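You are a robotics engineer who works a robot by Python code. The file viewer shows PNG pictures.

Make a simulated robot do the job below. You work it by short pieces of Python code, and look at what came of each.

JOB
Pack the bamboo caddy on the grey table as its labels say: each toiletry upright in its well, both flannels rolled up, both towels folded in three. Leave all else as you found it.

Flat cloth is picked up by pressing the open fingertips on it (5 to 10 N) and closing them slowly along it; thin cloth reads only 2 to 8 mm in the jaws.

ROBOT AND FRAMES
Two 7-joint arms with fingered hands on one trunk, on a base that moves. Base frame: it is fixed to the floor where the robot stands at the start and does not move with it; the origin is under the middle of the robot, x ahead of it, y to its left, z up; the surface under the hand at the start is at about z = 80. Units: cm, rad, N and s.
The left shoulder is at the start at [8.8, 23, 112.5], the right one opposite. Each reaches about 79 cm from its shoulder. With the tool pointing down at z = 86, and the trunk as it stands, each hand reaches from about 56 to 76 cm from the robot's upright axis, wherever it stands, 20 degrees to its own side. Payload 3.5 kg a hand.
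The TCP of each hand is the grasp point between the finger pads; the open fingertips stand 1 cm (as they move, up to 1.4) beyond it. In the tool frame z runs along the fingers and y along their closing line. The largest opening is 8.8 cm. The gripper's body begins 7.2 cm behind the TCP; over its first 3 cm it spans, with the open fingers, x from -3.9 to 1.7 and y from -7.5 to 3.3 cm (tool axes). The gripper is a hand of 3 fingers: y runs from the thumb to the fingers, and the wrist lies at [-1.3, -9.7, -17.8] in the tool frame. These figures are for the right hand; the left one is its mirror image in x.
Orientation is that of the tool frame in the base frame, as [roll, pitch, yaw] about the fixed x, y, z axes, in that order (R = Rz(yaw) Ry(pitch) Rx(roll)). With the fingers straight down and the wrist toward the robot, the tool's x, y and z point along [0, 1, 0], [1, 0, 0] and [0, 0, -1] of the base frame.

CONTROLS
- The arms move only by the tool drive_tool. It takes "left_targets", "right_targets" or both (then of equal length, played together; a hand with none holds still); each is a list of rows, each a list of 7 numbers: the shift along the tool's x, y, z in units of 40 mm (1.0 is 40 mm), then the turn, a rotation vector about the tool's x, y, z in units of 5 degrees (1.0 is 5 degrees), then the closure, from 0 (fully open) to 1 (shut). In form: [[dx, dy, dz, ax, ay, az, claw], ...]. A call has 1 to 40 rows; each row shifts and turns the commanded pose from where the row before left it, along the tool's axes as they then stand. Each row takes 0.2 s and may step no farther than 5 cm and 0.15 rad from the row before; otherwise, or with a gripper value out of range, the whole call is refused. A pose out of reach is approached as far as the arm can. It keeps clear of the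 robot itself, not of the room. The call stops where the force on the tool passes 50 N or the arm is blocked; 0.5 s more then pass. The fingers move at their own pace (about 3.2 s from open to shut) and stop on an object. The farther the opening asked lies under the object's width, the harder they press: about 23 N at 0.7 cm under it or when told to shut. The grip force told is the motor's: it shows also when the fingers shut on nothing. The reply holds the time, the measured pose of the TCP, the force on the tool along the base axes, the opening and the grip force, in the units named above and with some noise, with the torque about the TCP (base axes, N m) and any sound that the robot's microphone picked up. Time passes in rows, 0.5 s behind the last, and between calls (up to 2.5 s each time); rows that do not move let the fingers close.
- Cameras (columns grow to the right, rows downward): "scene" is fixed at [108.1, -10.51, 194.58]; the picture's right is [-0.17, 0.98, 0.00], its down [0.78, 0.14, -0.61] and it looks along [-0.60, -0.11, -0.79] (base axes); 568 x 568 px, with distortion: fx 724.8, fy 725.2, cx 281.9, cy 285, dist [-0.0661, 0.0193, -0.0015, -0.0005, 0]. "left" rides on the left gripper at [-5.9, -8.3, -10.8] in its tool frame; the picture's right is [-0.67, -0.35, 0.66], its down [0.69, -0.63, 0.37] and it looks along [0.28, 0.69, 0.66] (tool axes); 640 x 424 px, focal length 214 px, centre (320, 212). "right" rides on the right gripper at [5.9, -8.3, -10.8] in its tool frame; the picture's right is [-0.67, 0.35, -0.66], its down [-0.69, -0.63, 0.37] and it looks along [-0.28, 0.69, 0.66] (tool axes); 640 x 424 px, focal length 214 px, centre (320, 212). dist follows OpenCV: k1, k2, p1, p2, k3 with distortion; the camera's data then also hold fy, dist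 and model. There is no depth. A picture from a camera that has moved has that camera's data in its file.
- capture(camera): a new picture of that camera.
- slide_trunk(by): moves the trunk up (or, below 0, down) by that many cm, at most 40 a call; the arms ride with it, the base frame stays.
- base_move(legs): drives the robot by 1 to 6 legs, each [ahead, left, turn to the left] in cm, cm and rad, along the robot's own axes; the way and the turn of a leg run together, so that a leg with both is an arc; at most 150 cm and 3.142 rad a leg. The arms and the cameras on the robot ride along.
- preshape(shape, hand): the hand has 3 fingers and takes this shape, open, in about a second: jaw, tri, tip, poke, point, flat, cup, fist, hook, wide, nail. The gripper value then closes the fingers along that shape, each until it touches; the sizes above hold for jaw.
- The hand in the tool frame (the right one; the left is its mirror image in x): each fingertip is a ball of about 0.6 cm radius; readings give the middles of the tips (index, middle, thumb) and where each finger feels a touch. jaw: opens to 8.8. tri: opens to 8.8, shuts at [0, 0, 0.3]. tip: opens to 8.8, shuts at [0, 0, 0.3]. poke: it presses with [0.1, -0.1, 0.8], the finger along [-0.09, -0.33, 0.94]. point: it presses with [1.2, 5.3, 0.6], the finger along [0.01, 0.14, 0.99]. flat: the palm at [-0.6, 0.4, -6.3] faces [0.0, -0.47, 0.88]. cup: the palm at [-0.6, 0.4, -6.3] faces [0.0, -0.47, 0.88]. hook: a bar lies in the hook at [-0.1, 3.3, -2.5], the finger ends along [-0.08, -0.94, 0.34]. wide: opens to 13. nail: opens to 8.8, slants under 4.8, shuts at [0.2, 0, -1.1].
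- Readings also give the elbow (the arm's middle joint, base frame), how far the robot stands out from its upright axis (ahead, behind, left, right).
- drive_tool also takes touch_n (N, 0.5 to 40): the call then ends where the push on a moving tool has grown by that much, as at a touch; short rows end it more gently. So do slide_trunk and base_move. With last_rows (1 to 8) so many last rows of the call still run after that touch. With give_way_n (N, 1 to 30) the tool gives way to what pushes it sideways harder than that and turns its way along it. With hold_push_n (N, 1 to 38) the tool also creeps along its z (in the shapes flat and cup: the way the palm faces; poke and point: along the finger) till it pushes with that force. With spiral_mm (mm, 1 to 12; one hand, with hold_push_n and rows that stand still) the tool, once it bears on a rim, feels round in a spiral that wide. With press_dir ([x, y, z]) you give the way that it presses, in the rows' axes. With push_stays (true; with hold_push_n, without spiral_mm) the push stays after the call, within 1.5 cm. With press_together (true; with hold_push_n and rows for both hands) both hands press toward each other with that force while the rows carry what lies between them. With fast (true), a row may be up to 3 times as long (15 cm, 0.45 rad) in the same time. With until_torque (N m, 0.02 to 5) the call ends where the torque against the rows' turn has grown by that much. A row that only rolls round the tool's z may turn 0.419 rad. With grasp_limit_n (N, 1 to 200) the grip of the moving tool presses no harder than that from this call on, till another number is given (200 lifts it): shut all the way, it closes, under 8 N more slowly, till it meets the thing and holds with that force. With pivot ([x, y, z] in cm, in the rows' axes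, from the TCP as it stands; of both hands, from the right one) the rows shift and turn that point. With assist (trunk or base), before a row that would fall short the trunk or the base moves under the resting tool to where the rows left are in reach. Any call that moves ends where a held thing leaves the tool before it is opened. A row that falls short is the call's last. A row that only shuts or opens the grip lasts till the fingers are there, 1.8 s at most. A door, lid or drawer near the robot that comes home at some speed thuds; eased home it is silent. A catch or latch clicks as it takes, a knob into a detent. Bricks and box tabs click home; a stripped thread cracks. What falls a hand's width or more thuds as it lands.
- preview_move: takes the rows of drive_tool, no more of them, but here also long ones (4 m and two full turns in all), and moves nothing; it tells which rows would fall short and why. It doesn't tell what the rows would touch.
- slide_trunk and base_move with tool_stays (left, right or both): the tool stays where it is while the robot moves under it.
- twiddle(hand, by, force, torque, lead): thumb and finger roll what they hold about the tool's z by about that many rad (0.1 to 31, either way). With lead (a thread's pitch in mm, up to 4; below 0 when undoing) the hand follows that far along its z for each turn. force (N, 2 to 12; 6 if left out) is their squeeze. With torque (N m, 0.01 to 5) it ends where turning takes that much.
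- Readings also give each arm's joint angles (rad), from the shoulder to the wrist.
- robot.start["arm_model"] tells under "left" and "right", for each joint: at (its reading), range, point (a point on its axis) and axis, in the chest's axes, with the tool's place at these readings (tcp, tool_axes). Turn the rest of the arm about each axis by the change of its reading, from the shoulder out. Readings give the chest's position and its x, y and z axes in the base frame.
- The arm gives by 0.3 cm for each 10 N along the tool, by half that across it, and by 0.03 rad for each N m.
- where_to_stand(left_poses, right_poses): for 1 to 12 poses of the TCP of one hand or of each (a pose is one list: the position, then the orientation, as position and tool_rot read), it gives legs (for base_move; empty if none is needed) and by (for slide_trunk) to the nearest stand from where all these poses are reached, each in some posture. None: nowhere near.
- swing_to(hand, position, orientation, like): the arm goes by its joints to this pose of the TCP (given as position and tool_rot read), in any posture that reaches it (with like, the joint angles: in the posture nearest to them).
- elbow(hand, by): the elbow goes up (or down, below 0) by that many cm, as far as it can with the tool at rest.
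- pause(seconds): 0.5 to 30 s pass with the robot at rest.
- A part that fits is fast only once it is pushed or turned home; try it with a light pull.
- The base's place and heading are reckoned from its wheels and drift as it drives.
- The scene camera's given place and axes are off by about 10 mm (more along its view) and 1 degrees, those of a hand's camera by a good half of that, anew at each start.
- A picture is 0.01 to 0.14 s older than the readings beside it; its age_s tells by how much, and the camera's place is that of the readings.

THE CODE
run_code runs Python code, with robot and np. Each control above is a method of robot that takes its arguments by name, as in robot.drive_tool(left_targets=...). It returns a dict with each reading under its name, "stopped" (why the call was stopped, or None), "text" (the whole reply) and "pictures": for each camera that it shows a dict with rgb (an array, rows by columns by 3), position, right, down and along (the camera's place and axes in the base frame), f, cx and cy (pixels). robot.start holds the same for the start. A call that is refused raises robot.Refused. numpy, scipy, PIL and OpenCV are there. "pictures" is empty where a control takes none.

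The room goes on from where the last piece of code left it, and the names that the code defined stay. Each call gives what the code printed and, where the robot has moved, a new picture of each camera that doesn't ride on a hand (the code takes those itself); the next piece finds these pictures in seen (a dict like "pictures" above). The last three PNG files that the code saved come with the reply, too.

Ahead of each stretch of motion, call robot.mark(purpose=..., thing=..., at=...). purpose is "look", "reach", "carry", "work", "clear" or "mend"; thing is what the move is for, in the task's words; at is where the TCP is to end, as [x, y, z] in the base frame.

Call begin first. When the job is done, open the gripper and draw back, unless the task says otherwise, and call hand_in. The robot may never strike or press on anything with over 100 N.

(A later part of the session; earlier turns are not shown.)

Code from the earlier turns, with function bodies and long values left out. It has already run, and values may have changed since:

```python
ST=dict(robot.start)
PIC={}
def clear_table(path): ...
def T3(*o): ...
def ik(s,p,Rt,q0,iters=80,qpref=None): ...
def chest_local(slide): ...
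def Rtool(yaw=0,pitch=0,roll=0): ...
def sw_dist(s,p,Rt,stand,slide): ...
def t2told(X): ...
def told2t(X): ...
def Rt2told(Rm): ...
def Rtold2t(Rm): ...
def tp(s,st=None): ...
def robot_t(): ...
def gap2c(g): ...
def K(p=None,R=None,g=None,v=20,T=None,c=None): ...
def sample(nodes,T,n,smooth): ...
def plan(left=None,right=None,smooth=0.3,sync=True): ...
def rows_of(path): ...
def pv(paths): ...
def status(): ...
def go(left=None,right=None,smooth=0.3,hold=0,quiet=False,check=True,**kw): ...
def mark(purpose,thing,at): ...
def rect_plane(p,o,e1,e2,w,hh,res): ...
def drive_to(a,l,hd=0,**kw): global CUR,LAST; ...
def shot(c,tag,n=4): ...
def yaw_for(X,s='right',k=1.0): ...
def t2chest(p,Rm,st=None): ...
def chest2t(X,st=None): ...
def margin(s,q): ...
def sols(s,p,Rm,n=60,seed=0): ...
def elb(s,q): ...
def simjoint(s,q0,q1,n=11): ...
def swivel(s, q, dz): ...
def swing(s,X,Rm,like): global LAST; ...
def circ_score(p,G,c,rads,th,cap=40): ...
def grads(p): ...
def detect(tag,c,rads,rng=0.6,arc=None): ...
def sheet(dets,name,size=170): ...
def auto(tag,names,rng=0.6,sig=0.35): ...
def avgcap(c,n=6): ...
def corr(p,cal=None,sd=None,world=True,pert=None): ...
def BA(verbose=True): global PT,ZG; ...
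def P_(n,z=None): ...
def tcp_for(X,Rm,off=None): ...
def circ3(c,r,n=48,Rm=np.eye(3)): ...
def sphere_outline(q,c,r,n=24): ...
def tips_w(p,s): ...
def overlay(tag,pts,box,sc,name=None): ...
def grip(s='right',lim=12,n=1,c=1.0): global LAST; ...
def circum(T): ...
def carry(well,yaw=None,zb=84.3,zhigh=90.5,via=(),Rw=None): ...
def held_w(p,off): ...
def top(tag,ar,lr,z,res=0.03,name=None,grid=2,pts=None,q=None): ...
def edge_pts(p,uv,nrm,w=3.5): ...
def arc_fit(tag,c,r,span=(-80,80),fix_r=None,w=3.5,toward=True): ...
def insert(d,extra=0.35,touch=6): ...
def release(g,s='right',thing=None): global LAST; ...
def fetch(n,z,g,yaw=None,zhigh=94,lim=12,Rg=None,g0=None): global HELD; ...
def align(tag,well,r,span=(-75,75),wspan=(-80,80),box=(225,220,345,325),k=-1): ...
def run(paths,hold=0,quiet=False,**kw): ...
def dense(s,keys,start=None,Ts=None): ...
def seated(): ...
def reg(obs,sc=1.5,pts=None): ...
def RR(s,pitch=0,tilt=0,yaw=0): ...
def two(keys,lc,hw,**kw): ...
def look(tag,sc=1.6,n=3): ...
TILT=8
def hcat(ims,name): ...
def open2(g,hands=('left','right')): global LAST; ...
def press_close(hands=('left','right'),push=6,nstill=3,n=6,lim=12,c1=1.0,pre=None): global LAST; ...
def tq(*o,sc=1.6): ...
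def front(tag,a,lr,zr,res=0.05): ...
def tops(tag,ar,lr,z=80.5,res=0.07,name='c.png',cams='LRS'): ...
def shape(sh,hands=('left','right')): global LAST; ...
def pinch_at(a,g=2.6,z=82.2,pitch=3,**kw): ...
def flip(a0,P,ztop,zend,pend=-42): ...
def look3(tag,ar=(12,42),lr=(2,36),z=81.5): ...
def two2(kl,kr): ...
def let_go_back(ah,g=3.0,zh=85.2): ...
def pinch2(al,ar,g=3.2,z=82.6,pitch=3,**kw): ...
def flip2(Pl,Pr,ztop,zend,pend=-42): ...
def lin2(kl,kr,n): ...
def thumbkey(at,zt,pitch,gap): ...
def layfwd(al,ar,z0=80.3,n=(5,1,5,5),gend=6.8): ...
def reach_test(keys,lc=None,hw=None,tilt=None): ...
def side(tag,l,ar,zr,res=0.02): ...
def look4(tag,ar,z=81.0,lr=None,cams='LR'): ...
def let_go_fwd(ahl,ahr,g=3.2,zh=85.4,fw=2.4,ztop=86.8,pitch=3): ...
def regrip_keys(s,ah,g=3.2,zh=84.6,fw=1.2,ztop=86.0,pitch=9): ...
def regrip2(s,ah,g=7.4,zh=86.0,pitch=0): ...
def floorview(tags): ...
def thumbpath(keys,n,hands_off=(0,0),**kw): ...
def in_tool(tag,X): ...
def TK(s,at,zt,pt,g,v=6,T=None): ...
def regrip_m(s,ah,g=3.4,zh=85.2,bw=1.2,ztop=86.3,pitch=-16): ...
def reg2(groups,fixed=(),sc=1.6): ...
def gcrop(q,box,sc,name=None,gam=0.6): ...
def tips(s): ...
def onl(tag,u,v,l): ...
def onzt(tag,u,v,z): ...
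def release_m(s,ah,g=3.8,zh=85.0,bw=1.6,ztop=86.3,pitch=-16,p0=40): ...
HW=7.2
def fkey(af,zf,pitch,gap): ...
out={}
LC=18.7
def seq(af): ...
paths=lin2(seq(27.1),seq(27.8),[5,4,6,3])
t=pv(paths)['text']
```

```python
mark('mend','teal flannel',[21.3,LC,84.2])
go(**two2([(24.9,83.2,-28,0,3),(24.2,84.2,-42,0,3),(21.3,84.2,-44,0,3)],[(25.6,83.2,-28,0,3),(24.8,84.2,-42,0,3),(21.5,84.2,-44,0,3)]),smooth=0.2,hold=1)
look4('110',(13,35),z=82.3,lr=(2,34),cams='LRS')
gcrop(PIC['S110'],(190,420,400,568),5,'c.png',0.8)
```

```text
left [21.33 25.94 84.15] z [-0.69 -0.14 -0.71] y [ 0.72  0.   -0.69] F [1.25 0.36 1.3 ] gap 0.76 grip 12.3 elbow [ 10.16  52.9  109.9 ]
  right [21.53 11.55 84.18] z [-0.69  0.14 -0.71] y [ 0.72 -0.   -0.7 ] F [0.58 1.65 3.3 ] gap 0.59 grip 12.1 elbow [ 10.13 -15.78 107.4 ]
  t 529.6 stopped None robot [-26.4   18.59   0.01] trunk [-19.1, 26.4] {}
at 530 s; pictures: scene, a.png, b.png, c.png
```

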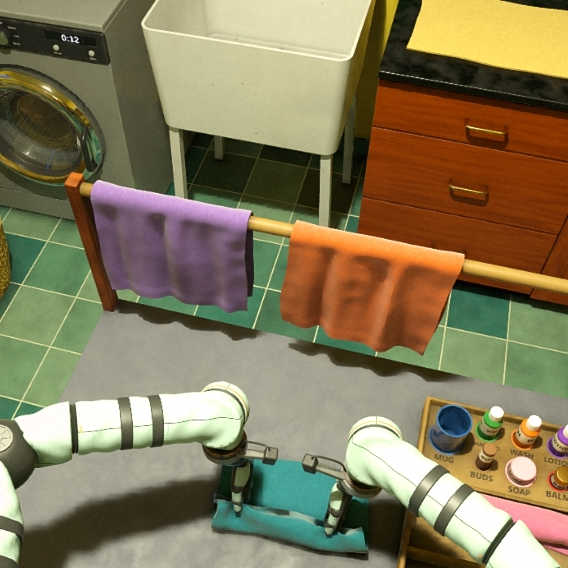

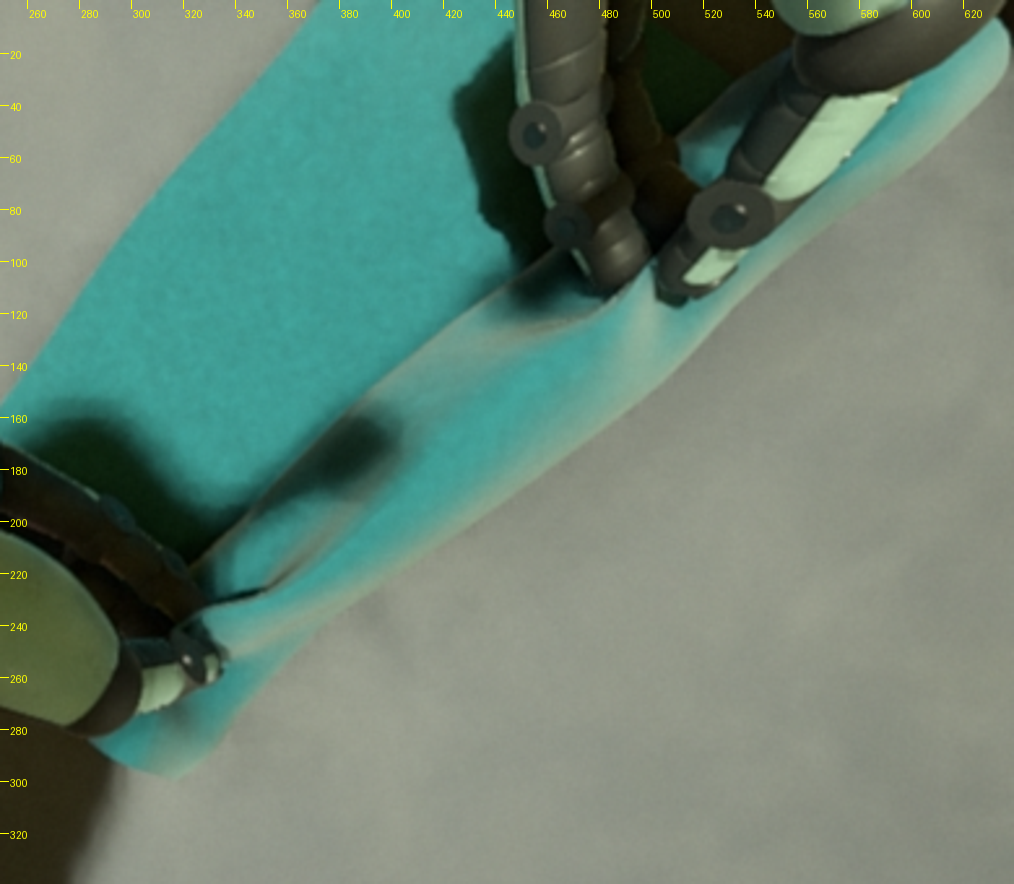

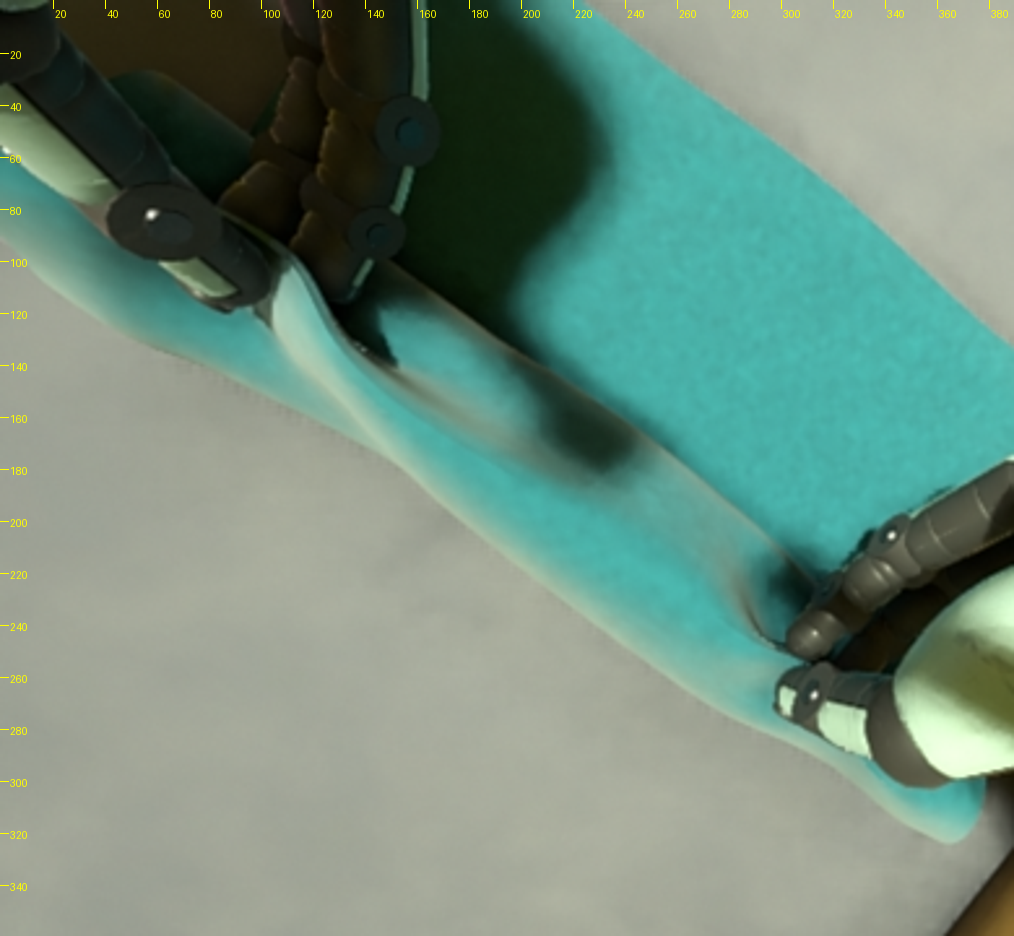

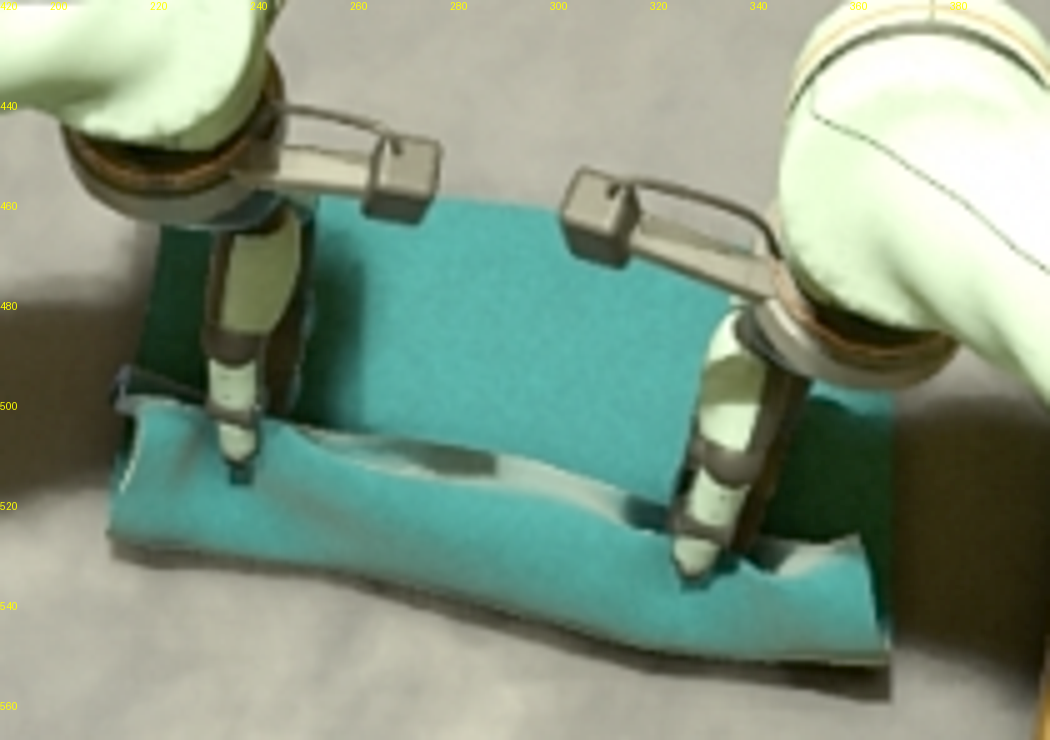

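```python
mark('mend','teal flannel',[20,LC,86.1])
go(**two2([(20.6,85.7,-44,0,3),(19.6,85.8,-44,0,3)],[(21.0,86.1,-44,0,3),(20.2,86.2,-44,0,3)]),smooth=0.2,hold=1)
look4('111',(13,35),z=82.3,lr=(2,34),cams='LRS')
gcrop(PIC['S111'],(190,420,400,568),5,'c.png',0.8)
```

```text
left [19.57 25.91 85.81] z [-0.69 -0.14 -0.71] y [ 0.72  0.   -0.7 ] F [0.78 0.67 0.8 ] gap 0.76 grip 12.1 elbow [  9.87  53.88 111.1 ]
  right [20.16 11.5  86.21] z [-0.69  0.14 -0.71] y [ 0.72  0.   -0.7 ] F [-0.14  1.2   3.  ] gap 0.59 grip 12.2 elbow [  9.99 -16.62 108.8 ]
  t 531.2 stopped None robot [-26.4   18.59   0.01] trunk [-19.1, 26.4] {}
at 533 s; pictures: scene, a.png, b.png, c.png
```

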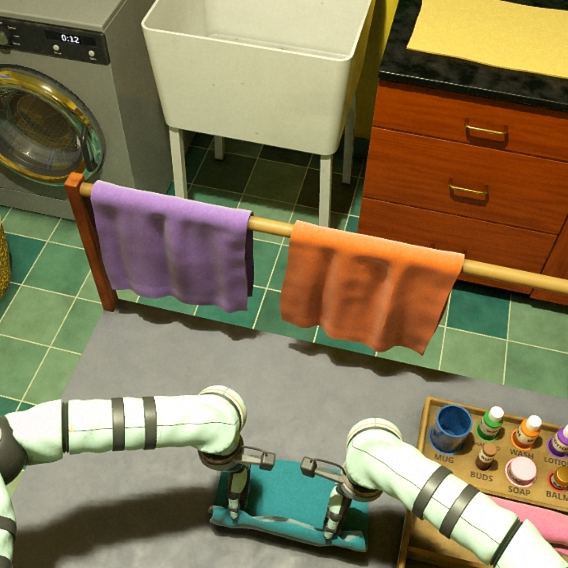

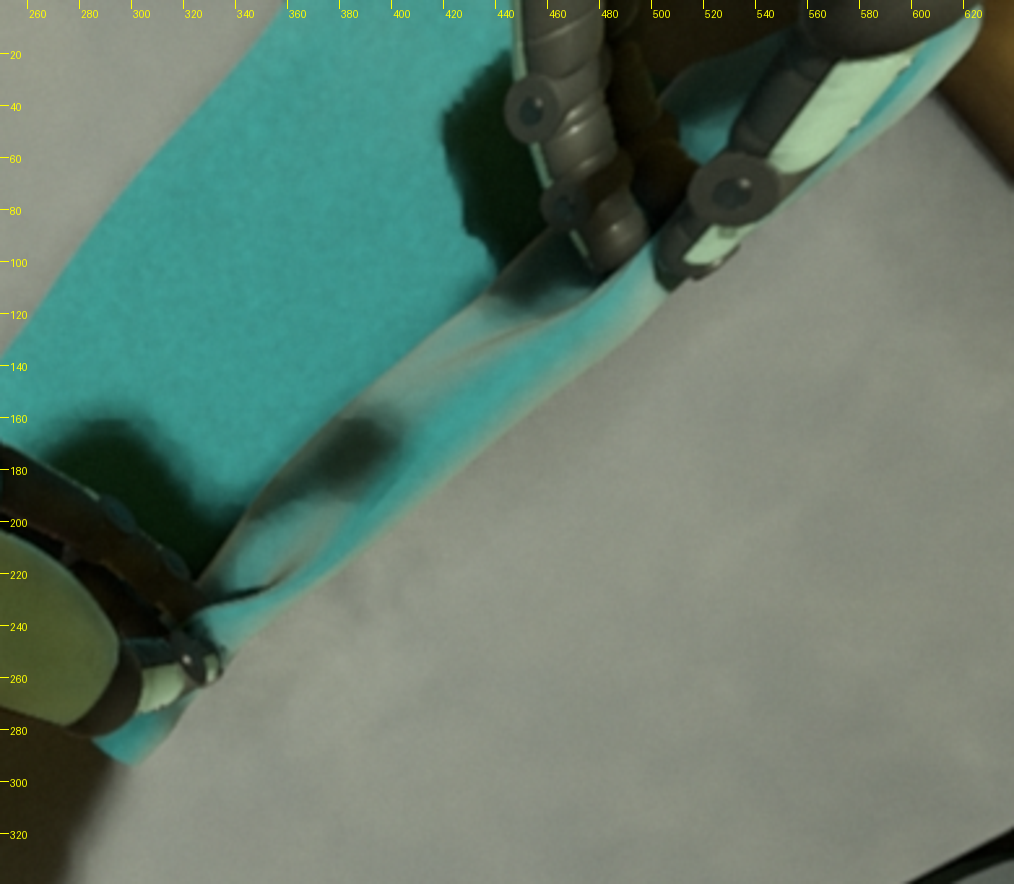

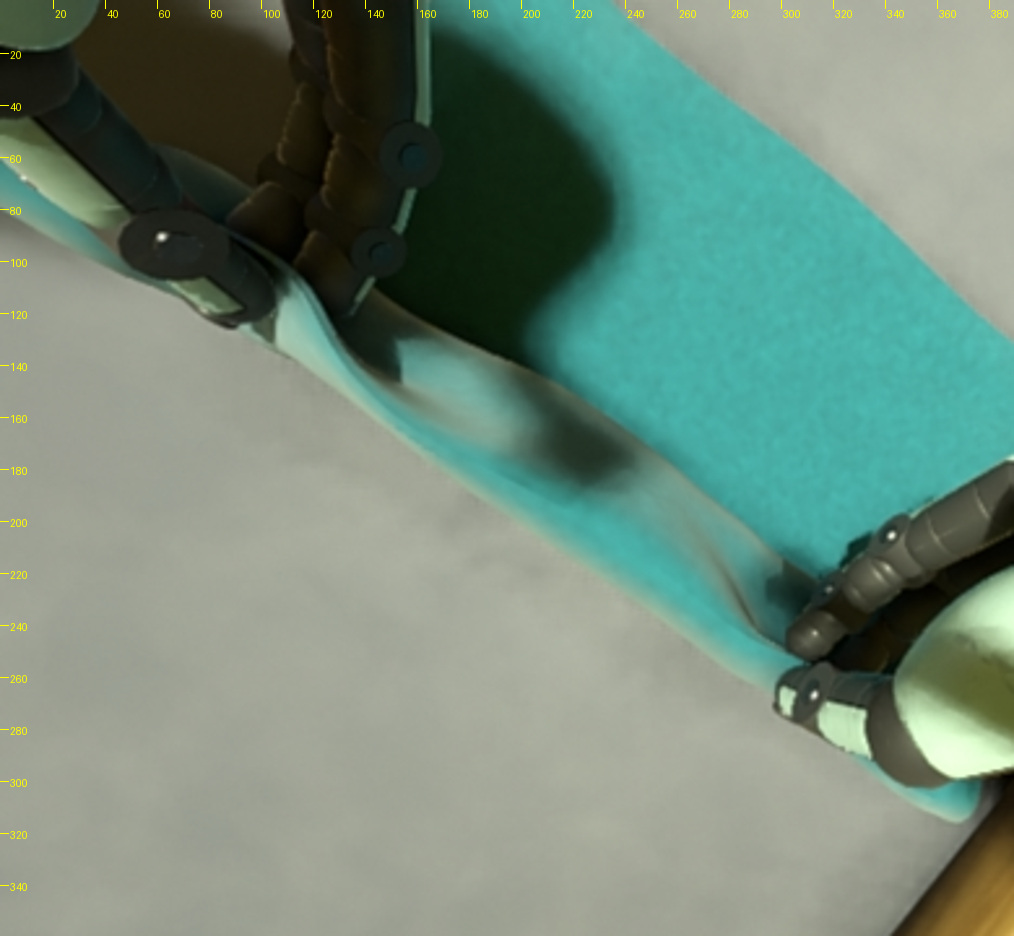

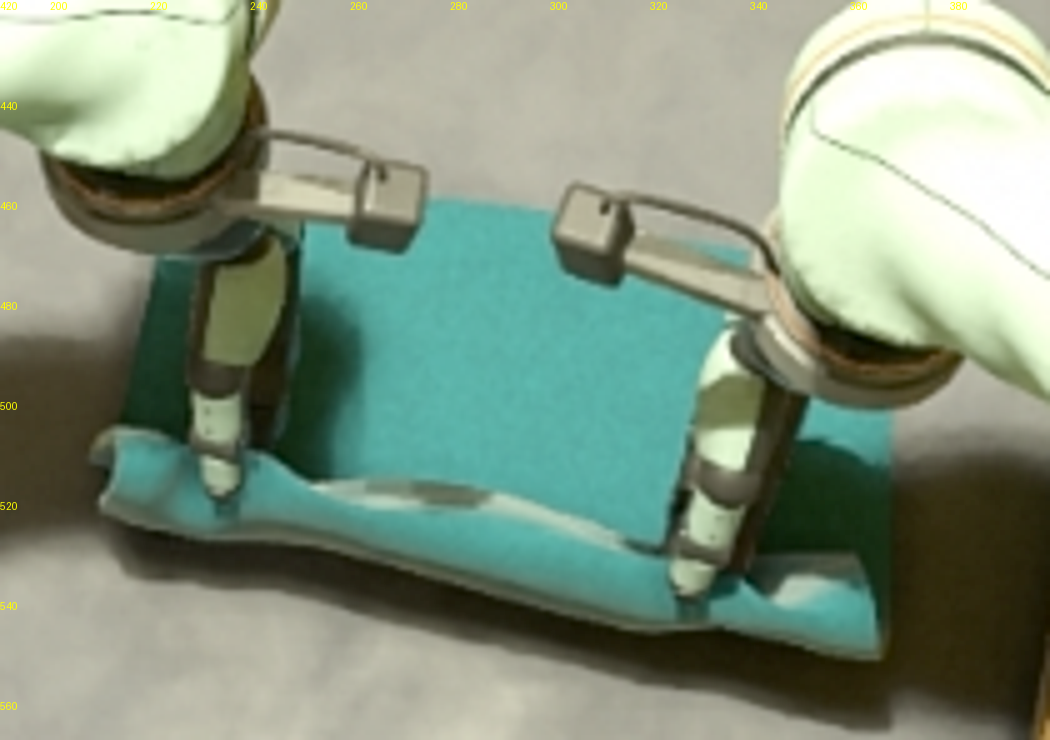

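```python
mark('mend','teal flannel',[16.8,LC,84.3])
go(**two2([(17.2,85.0,-40,0,3),(16.3,84.0,-34,0,2.5)],[(18.0,85.5,-40,0,3),(17.1,84.4,-34,0,2.5)]),smooth=0.2,hold=1)
look4('112',(11,35),z=82.3,lr=(2,34),cams='LRS')
gcrop(PIC['S112'],(190,420,400,568),5,'c.png',0.8)
```

```text
left [16.32 25.85 84.03] z [-0.55 -0.14 -0.82] y [ 0.83  0.   -0.56] F [ 0.87 -1.76 -0.2 ] gap 0.76 grip 12.2 elbow [  8.82  56.   110.9 ]
  right [17.07 11.47 84.37] z [-0.56  0.14 -0.82] y [ 0.83 -0.01 -0.56] F [-0.75  0.66  3.5 ] gap 0.45 grip 12.1 elbow [  8.74 -19.02 108.1 ]
  t 535.2 stopped None robot [-26.4   18.59   0.01] trunk [-19.1, 26.4] {}
at 535 s; pictures: scene, a.png, b.png, c.png
```

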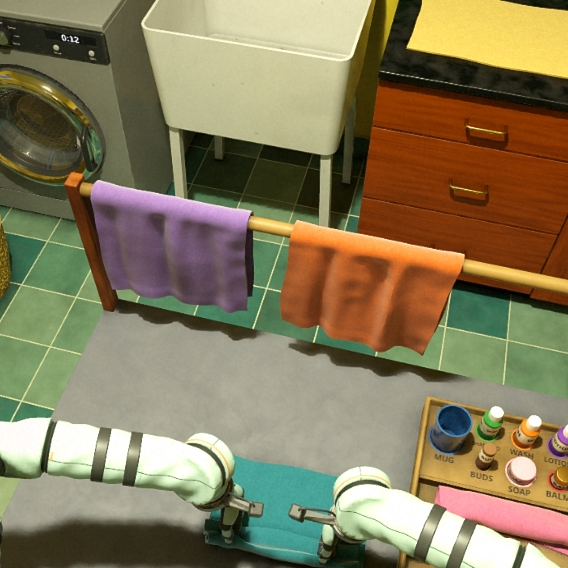

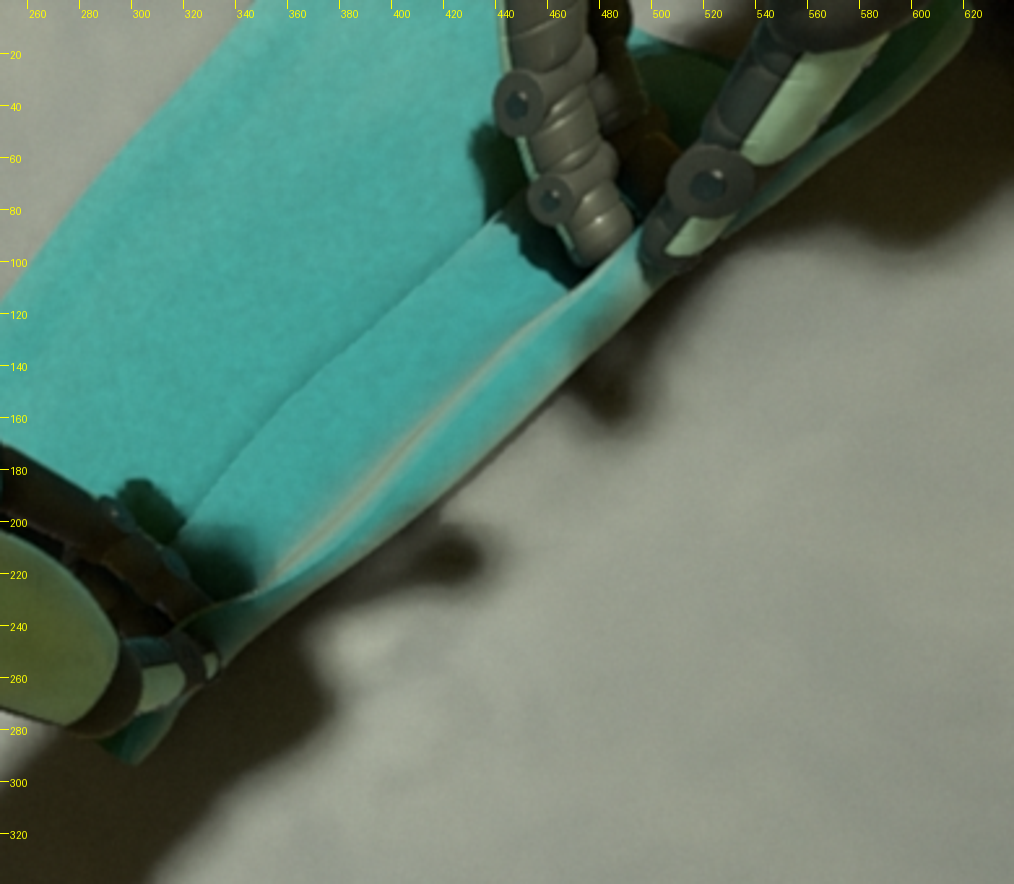

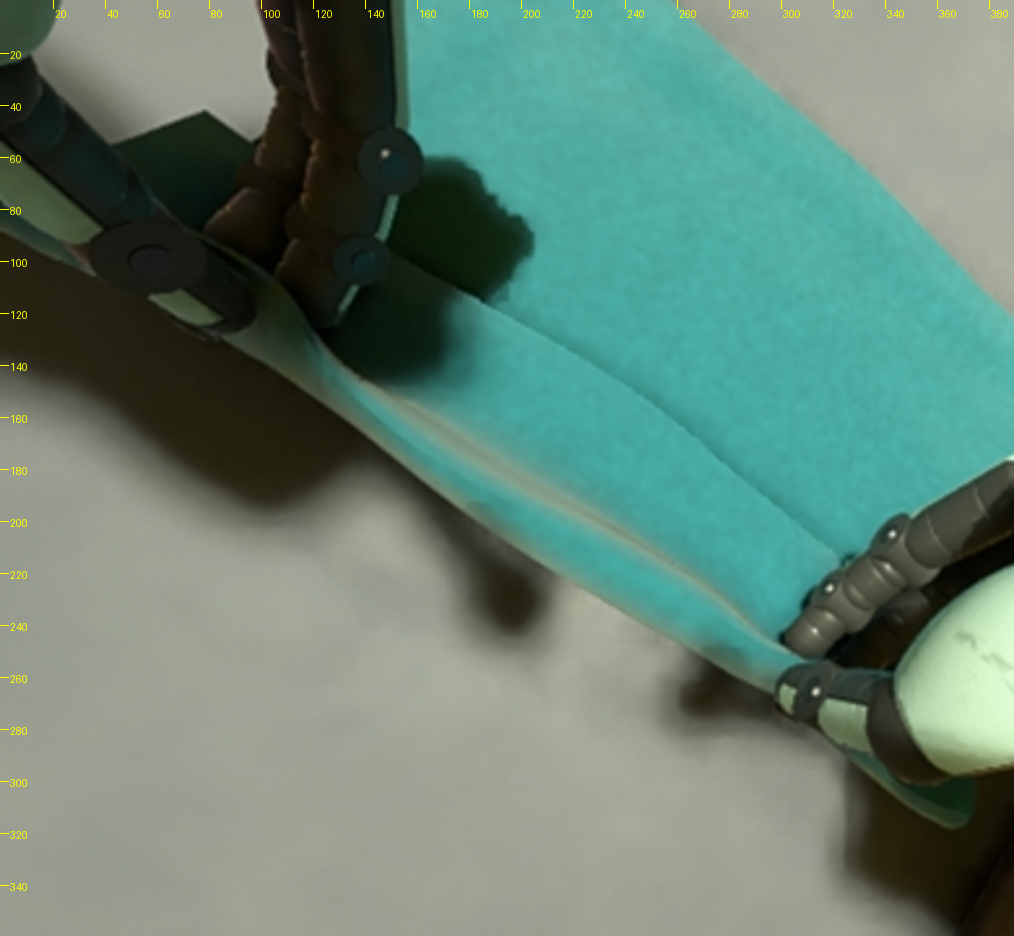

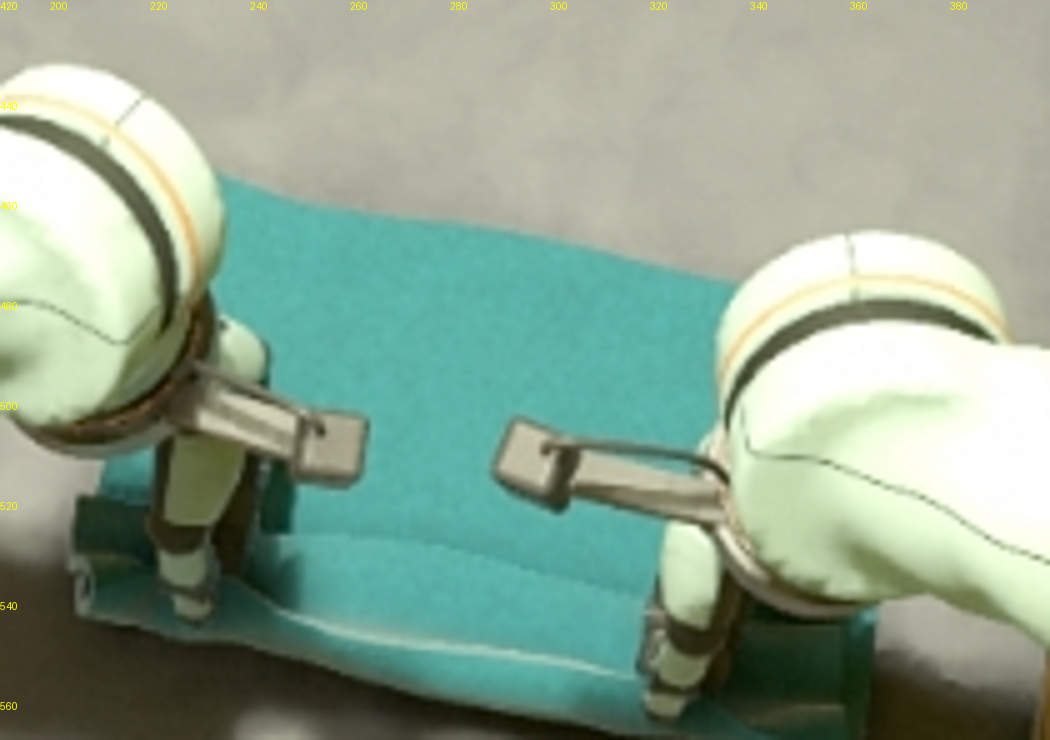

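```python
hcat([top('L112',(12,35),(2,34),81.1,0.05,None,1),top('R112',(12,35),(2,34),81.1,0.05,None,1)],'a.png')
top('S112',(12,35),(2,34),81.1,0.04,'b.png',1)
print(tq(('R112',78,42),('S112',203.5,518),sc=1),ST['right_fingertips'],ST['left_fingertips'])
```

```text
(array([18.82, 31.12, 80.99]), [0.04, 0.04]) [[0.65, 0.77, 0.32], [-1.03, 0.69, 0.17], [0.13, -0.62, 0.15]] [[-0.55, 0.88, 0.35], [0.95, 0.9, 0.17], [-0.03, -0.63, 0.12]]
at 535 s; pictures: a.png, b.png
```

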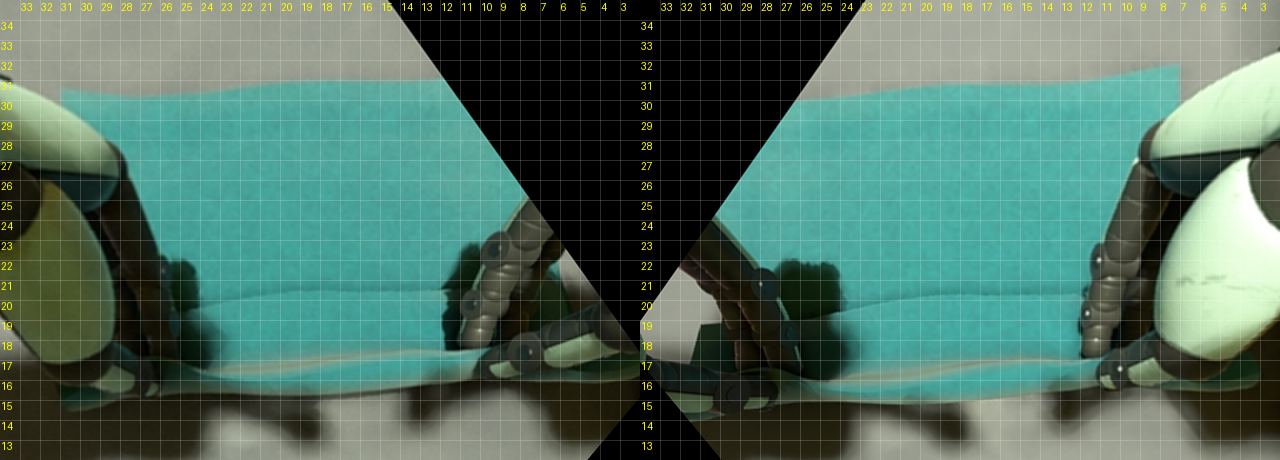

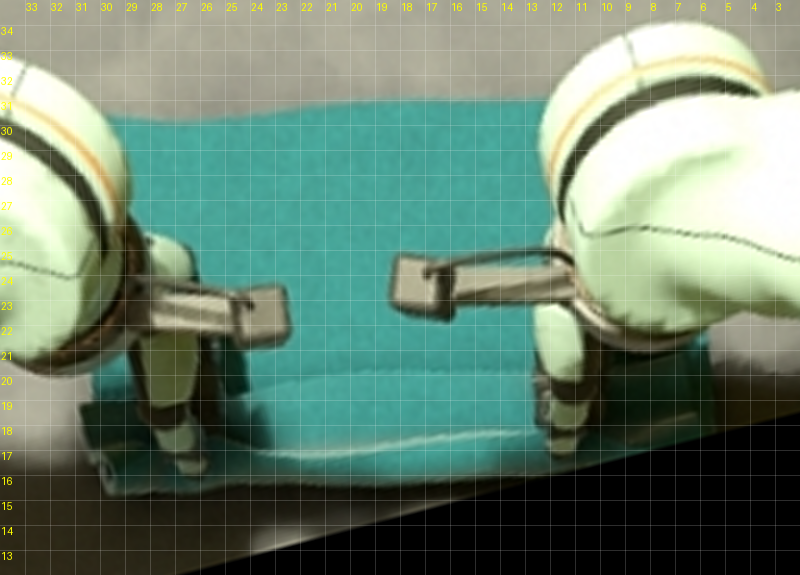

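```python
mark('mend','teal flannel',[29.5,LC,83.5])
HW=8.0;LC=18.7
out={}
for s,sg,ah in(('left',1,29.1),('right',-1,30.1)):
    p,Rm=tp(s);L=LC+sg*HW
    out[s]=[K([p[0]-.6,p[1],p[2]-.2],RR(s,-28,TILT),g=2.4,T=0.9),K([p[0]+.5,p[1],87],RR(s,-20,TILT),g=3.1,v=7),K([ah-1.5,L,86.5],RR(s,-2,TILT),v=14),K([ah,L,83.6],RR(s,0,TILT),v=8)]
go(**out,smooth=0.3,hold=1)
look4('113',(11,37),z=80.7,lr=(2,35),cams='LRS')
print(tips('left'),tips('right'))
```

```text
left [29.08 26.65 83.57] z [-0.   -0.14 -0.99] y [ 1.   -0.01 -0.  ] F [ 1.63 -1.    1.8 ] gap 3.11 grip 0.2 elbow [  8.46  56.23 108.2 ]
  right [30.15 10.72 83.61] z [ 0.01  0.14 -0.99] y [1.   0.   0.01] F [-0.28  0.35  2.4 ] gap 3.02 grip 0.0 elbow [  8.23 -19.02 105.2 ]
  t 538.6 stopped None robot [-26.4   18.59   0.01] trunk [-19.1, 26.4] {}
[[31.18 26.15 83.24]
 [31.17 27.47 83.14]
 [26.88 26.65 83.43]] [[32.38 11.23 83.39]
 [32.19  9.78 83.2 ]
 [27.97 10.72 83.36]]
at 539 s; pictures: scene, a.png, b.png, c.png
```

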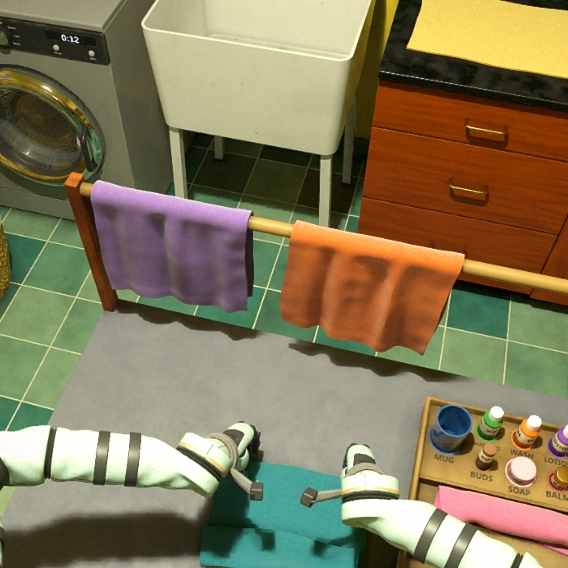

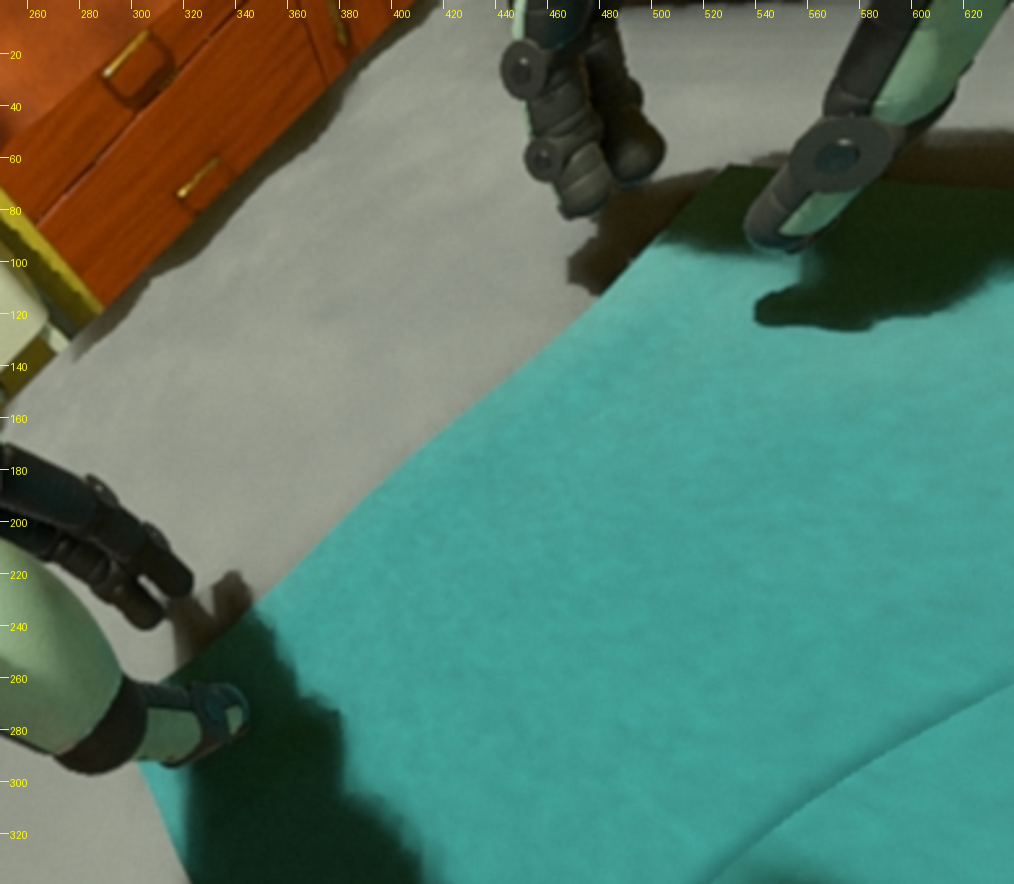

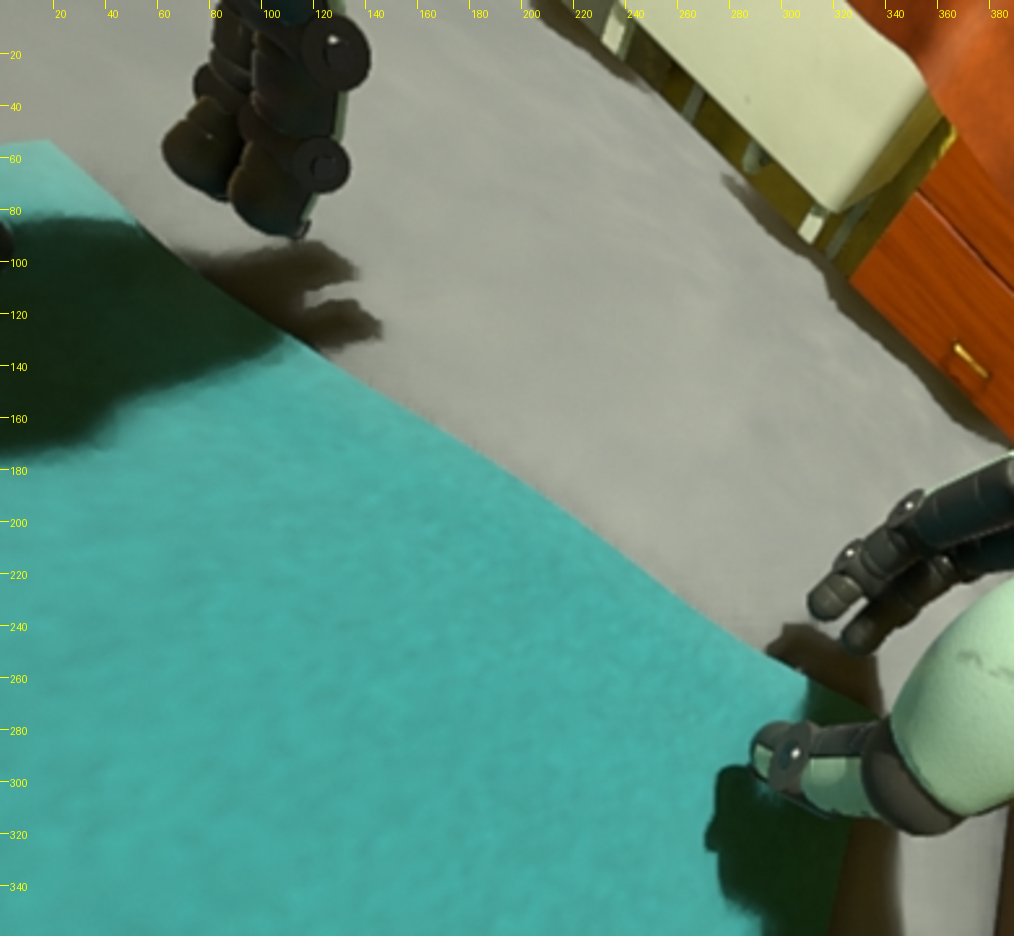

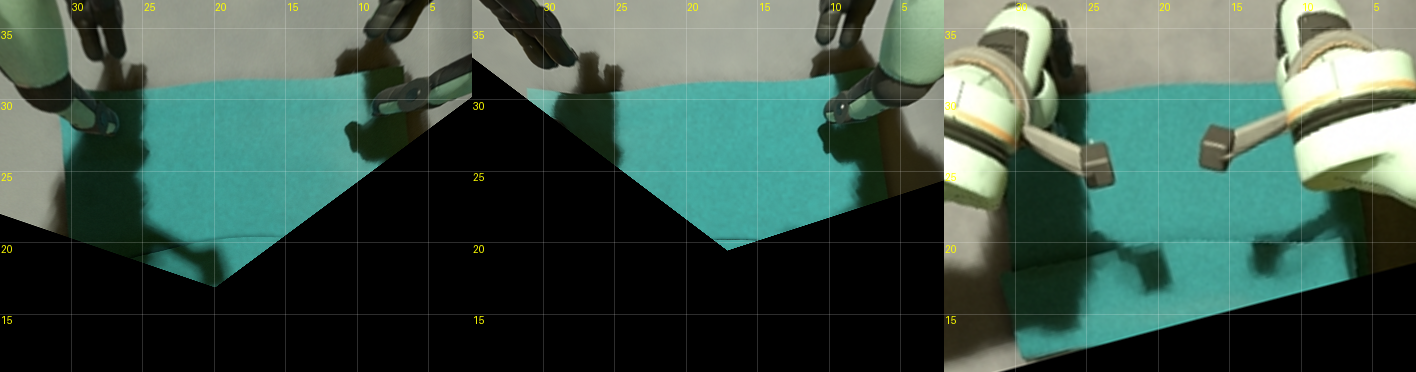

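```python
LC=18.9
mark('mend','teal flannel',[29.8,LC,81.3])
go(**two2([(29.2,82.0,0,3.1,3)],[(30.35,82.0,0,3.1,3)]),smooth=0.2,quiet=True)
press_close(nstill=5,n=6,lim=15)
look4('114',(11,37),z=80.7,lr=(2,35),cams='LRS')
print(ST['left_fingertips'],ST['right_fingertips'])
```

```text
left [29.24 26.84 81.19] z [ 0.01 -0.14 -0.99] y [1.   0.01 0.01] F [ 1.81 -0.35  6.5 ] gap 0.81 grip 14.8 elbow [  8.31  56.   106.6 ]
  right [30.31 11.13 81.03] z [ 0.    0.14 -0.99] y [ 1. -0.  0.] F [0.04 1.33 7.8 ] gap 0.48 grip 15.1 elbow [  8.17 -18.21 103.6 ]
  t 545.4 stopped None robot [-26.39  18.59   0.01] trunk [-19.1, 26.4] {'left_mean force': [-1.4, 0.89, 4.34], 'right_mean force': [0.51, -0.5, 3.88]}
[[-0.6, 0.86, 0.21], [0.95, 0.88, 0.3], [-0.26, -0.52, 0.12]] [[0.54, 0.5, 0.2], [-1.06, 0.78, 0.16], [0.04, -0.09, -0.2]]
at 545 s; pictures: scene, a.png, b.png, c.png
```

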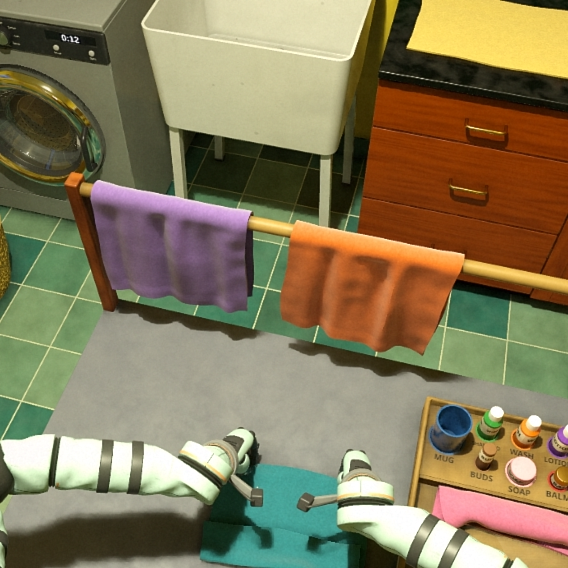

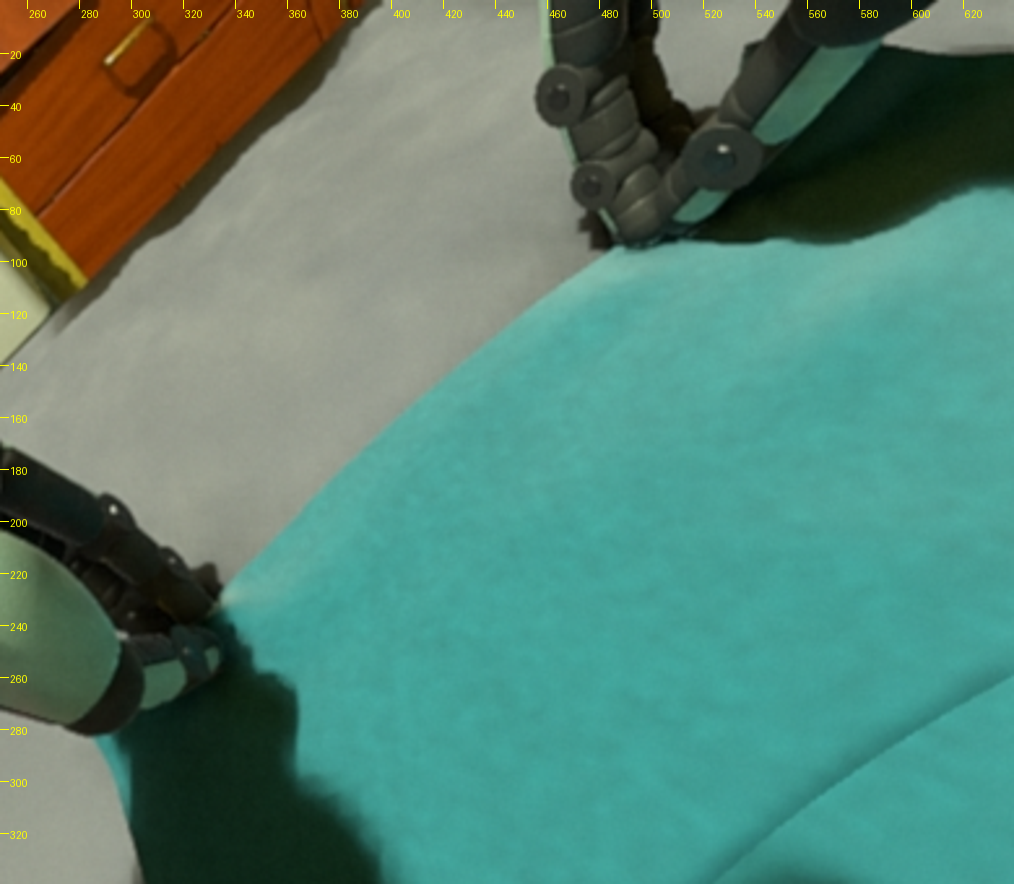

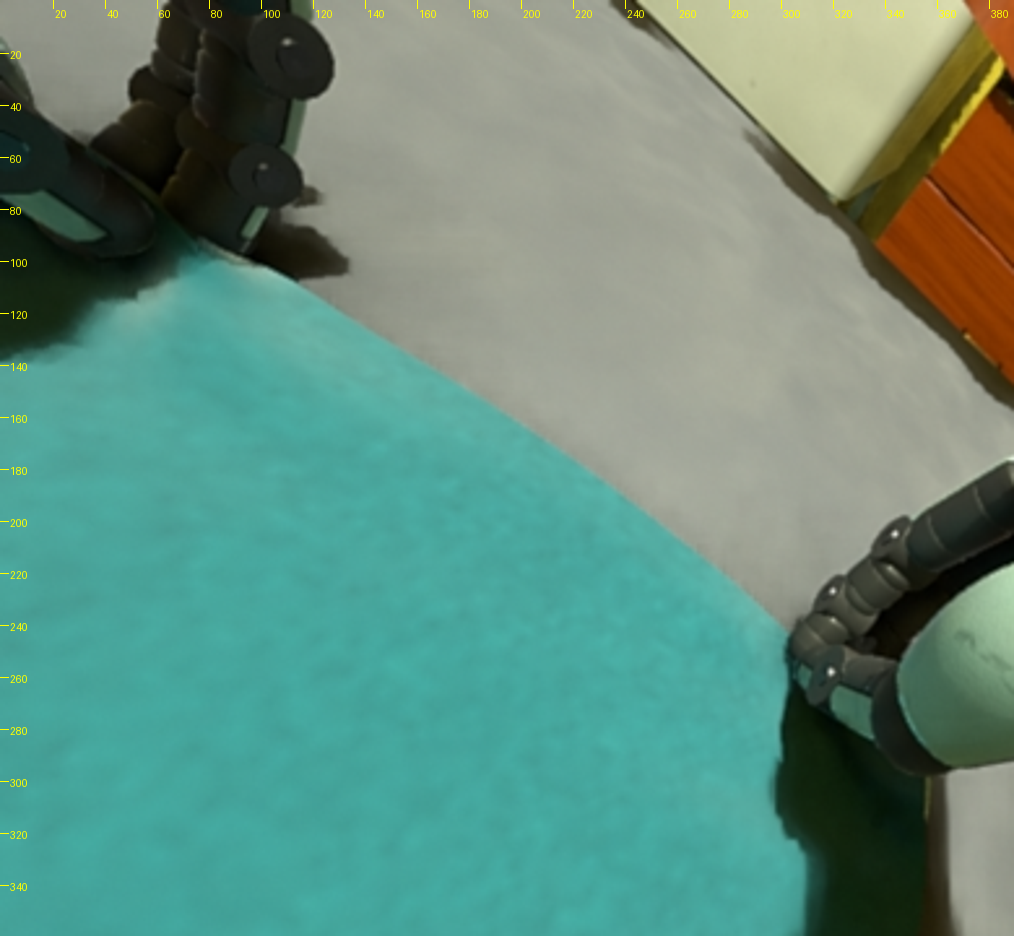

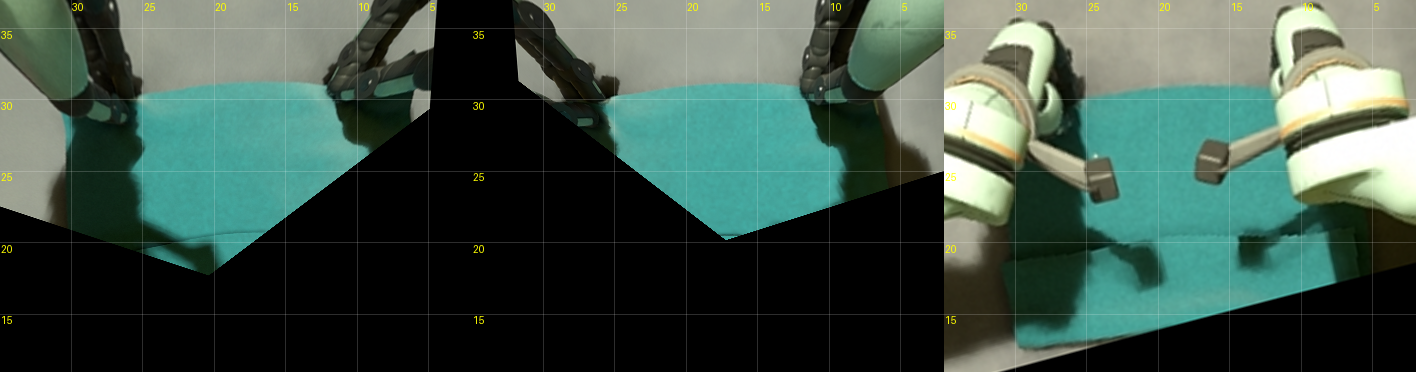

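```python
L=LC-HW
go(right=[K([30.3,L,82.3],RR('right',-2,TILT),g=1.0,v=3),K([29.6,L,82.5],RR('right',-4,TILT),g=3.3,T=1.1),K([29.55,L,81.9],RR('right',-4,TILT),v=2)],smooth=0.2,quiet=True)
press_close(hands=('right',),nstill=5,n=6,lim=15)
look4('115',(11,37),z=80.7,lr=(2,35),cams='LRS')
print(ST['left_fingertips'],ST['right_fingertips'])
```

```text
left [29.24 26.83 81.2 ] z [ 0.01 -0.14 -0.99] y [1.   0.01 0.01] F [ 1.85 -0.54  6.5 ] gap 0.78 grip 15.0 elbow [  8.31  56.   106.6 ]
  right [29.54 11.01 81.27] z [-0.07  0.14 -0.99] y [ 1.    0.   -0.07] F [0.49 0.61 6.4 ] gap 0.7 grip 15.2 elbow [  8.37 -18.17 104.2 ]
  t 551.9 stopped None robot [-26.4   18.59   0.01] trunk [-19.0, 26.4] {'left_mean force': [-1.57, 0.65, 6.65], 'right_mean force': [-0.36, -0.37, 5.01]}
[[-0.6, 0.86, 0.21], [0.95, 0.88, 0.3], [-0.26, -0.52, 0.12]] [[0.48, 0.5, 0.17], [-1.03, 0.82, 0.27], [0.05, -0.08, -0.12]]
at 552 s; pictures: scene, a.png, b.png, c.png
```

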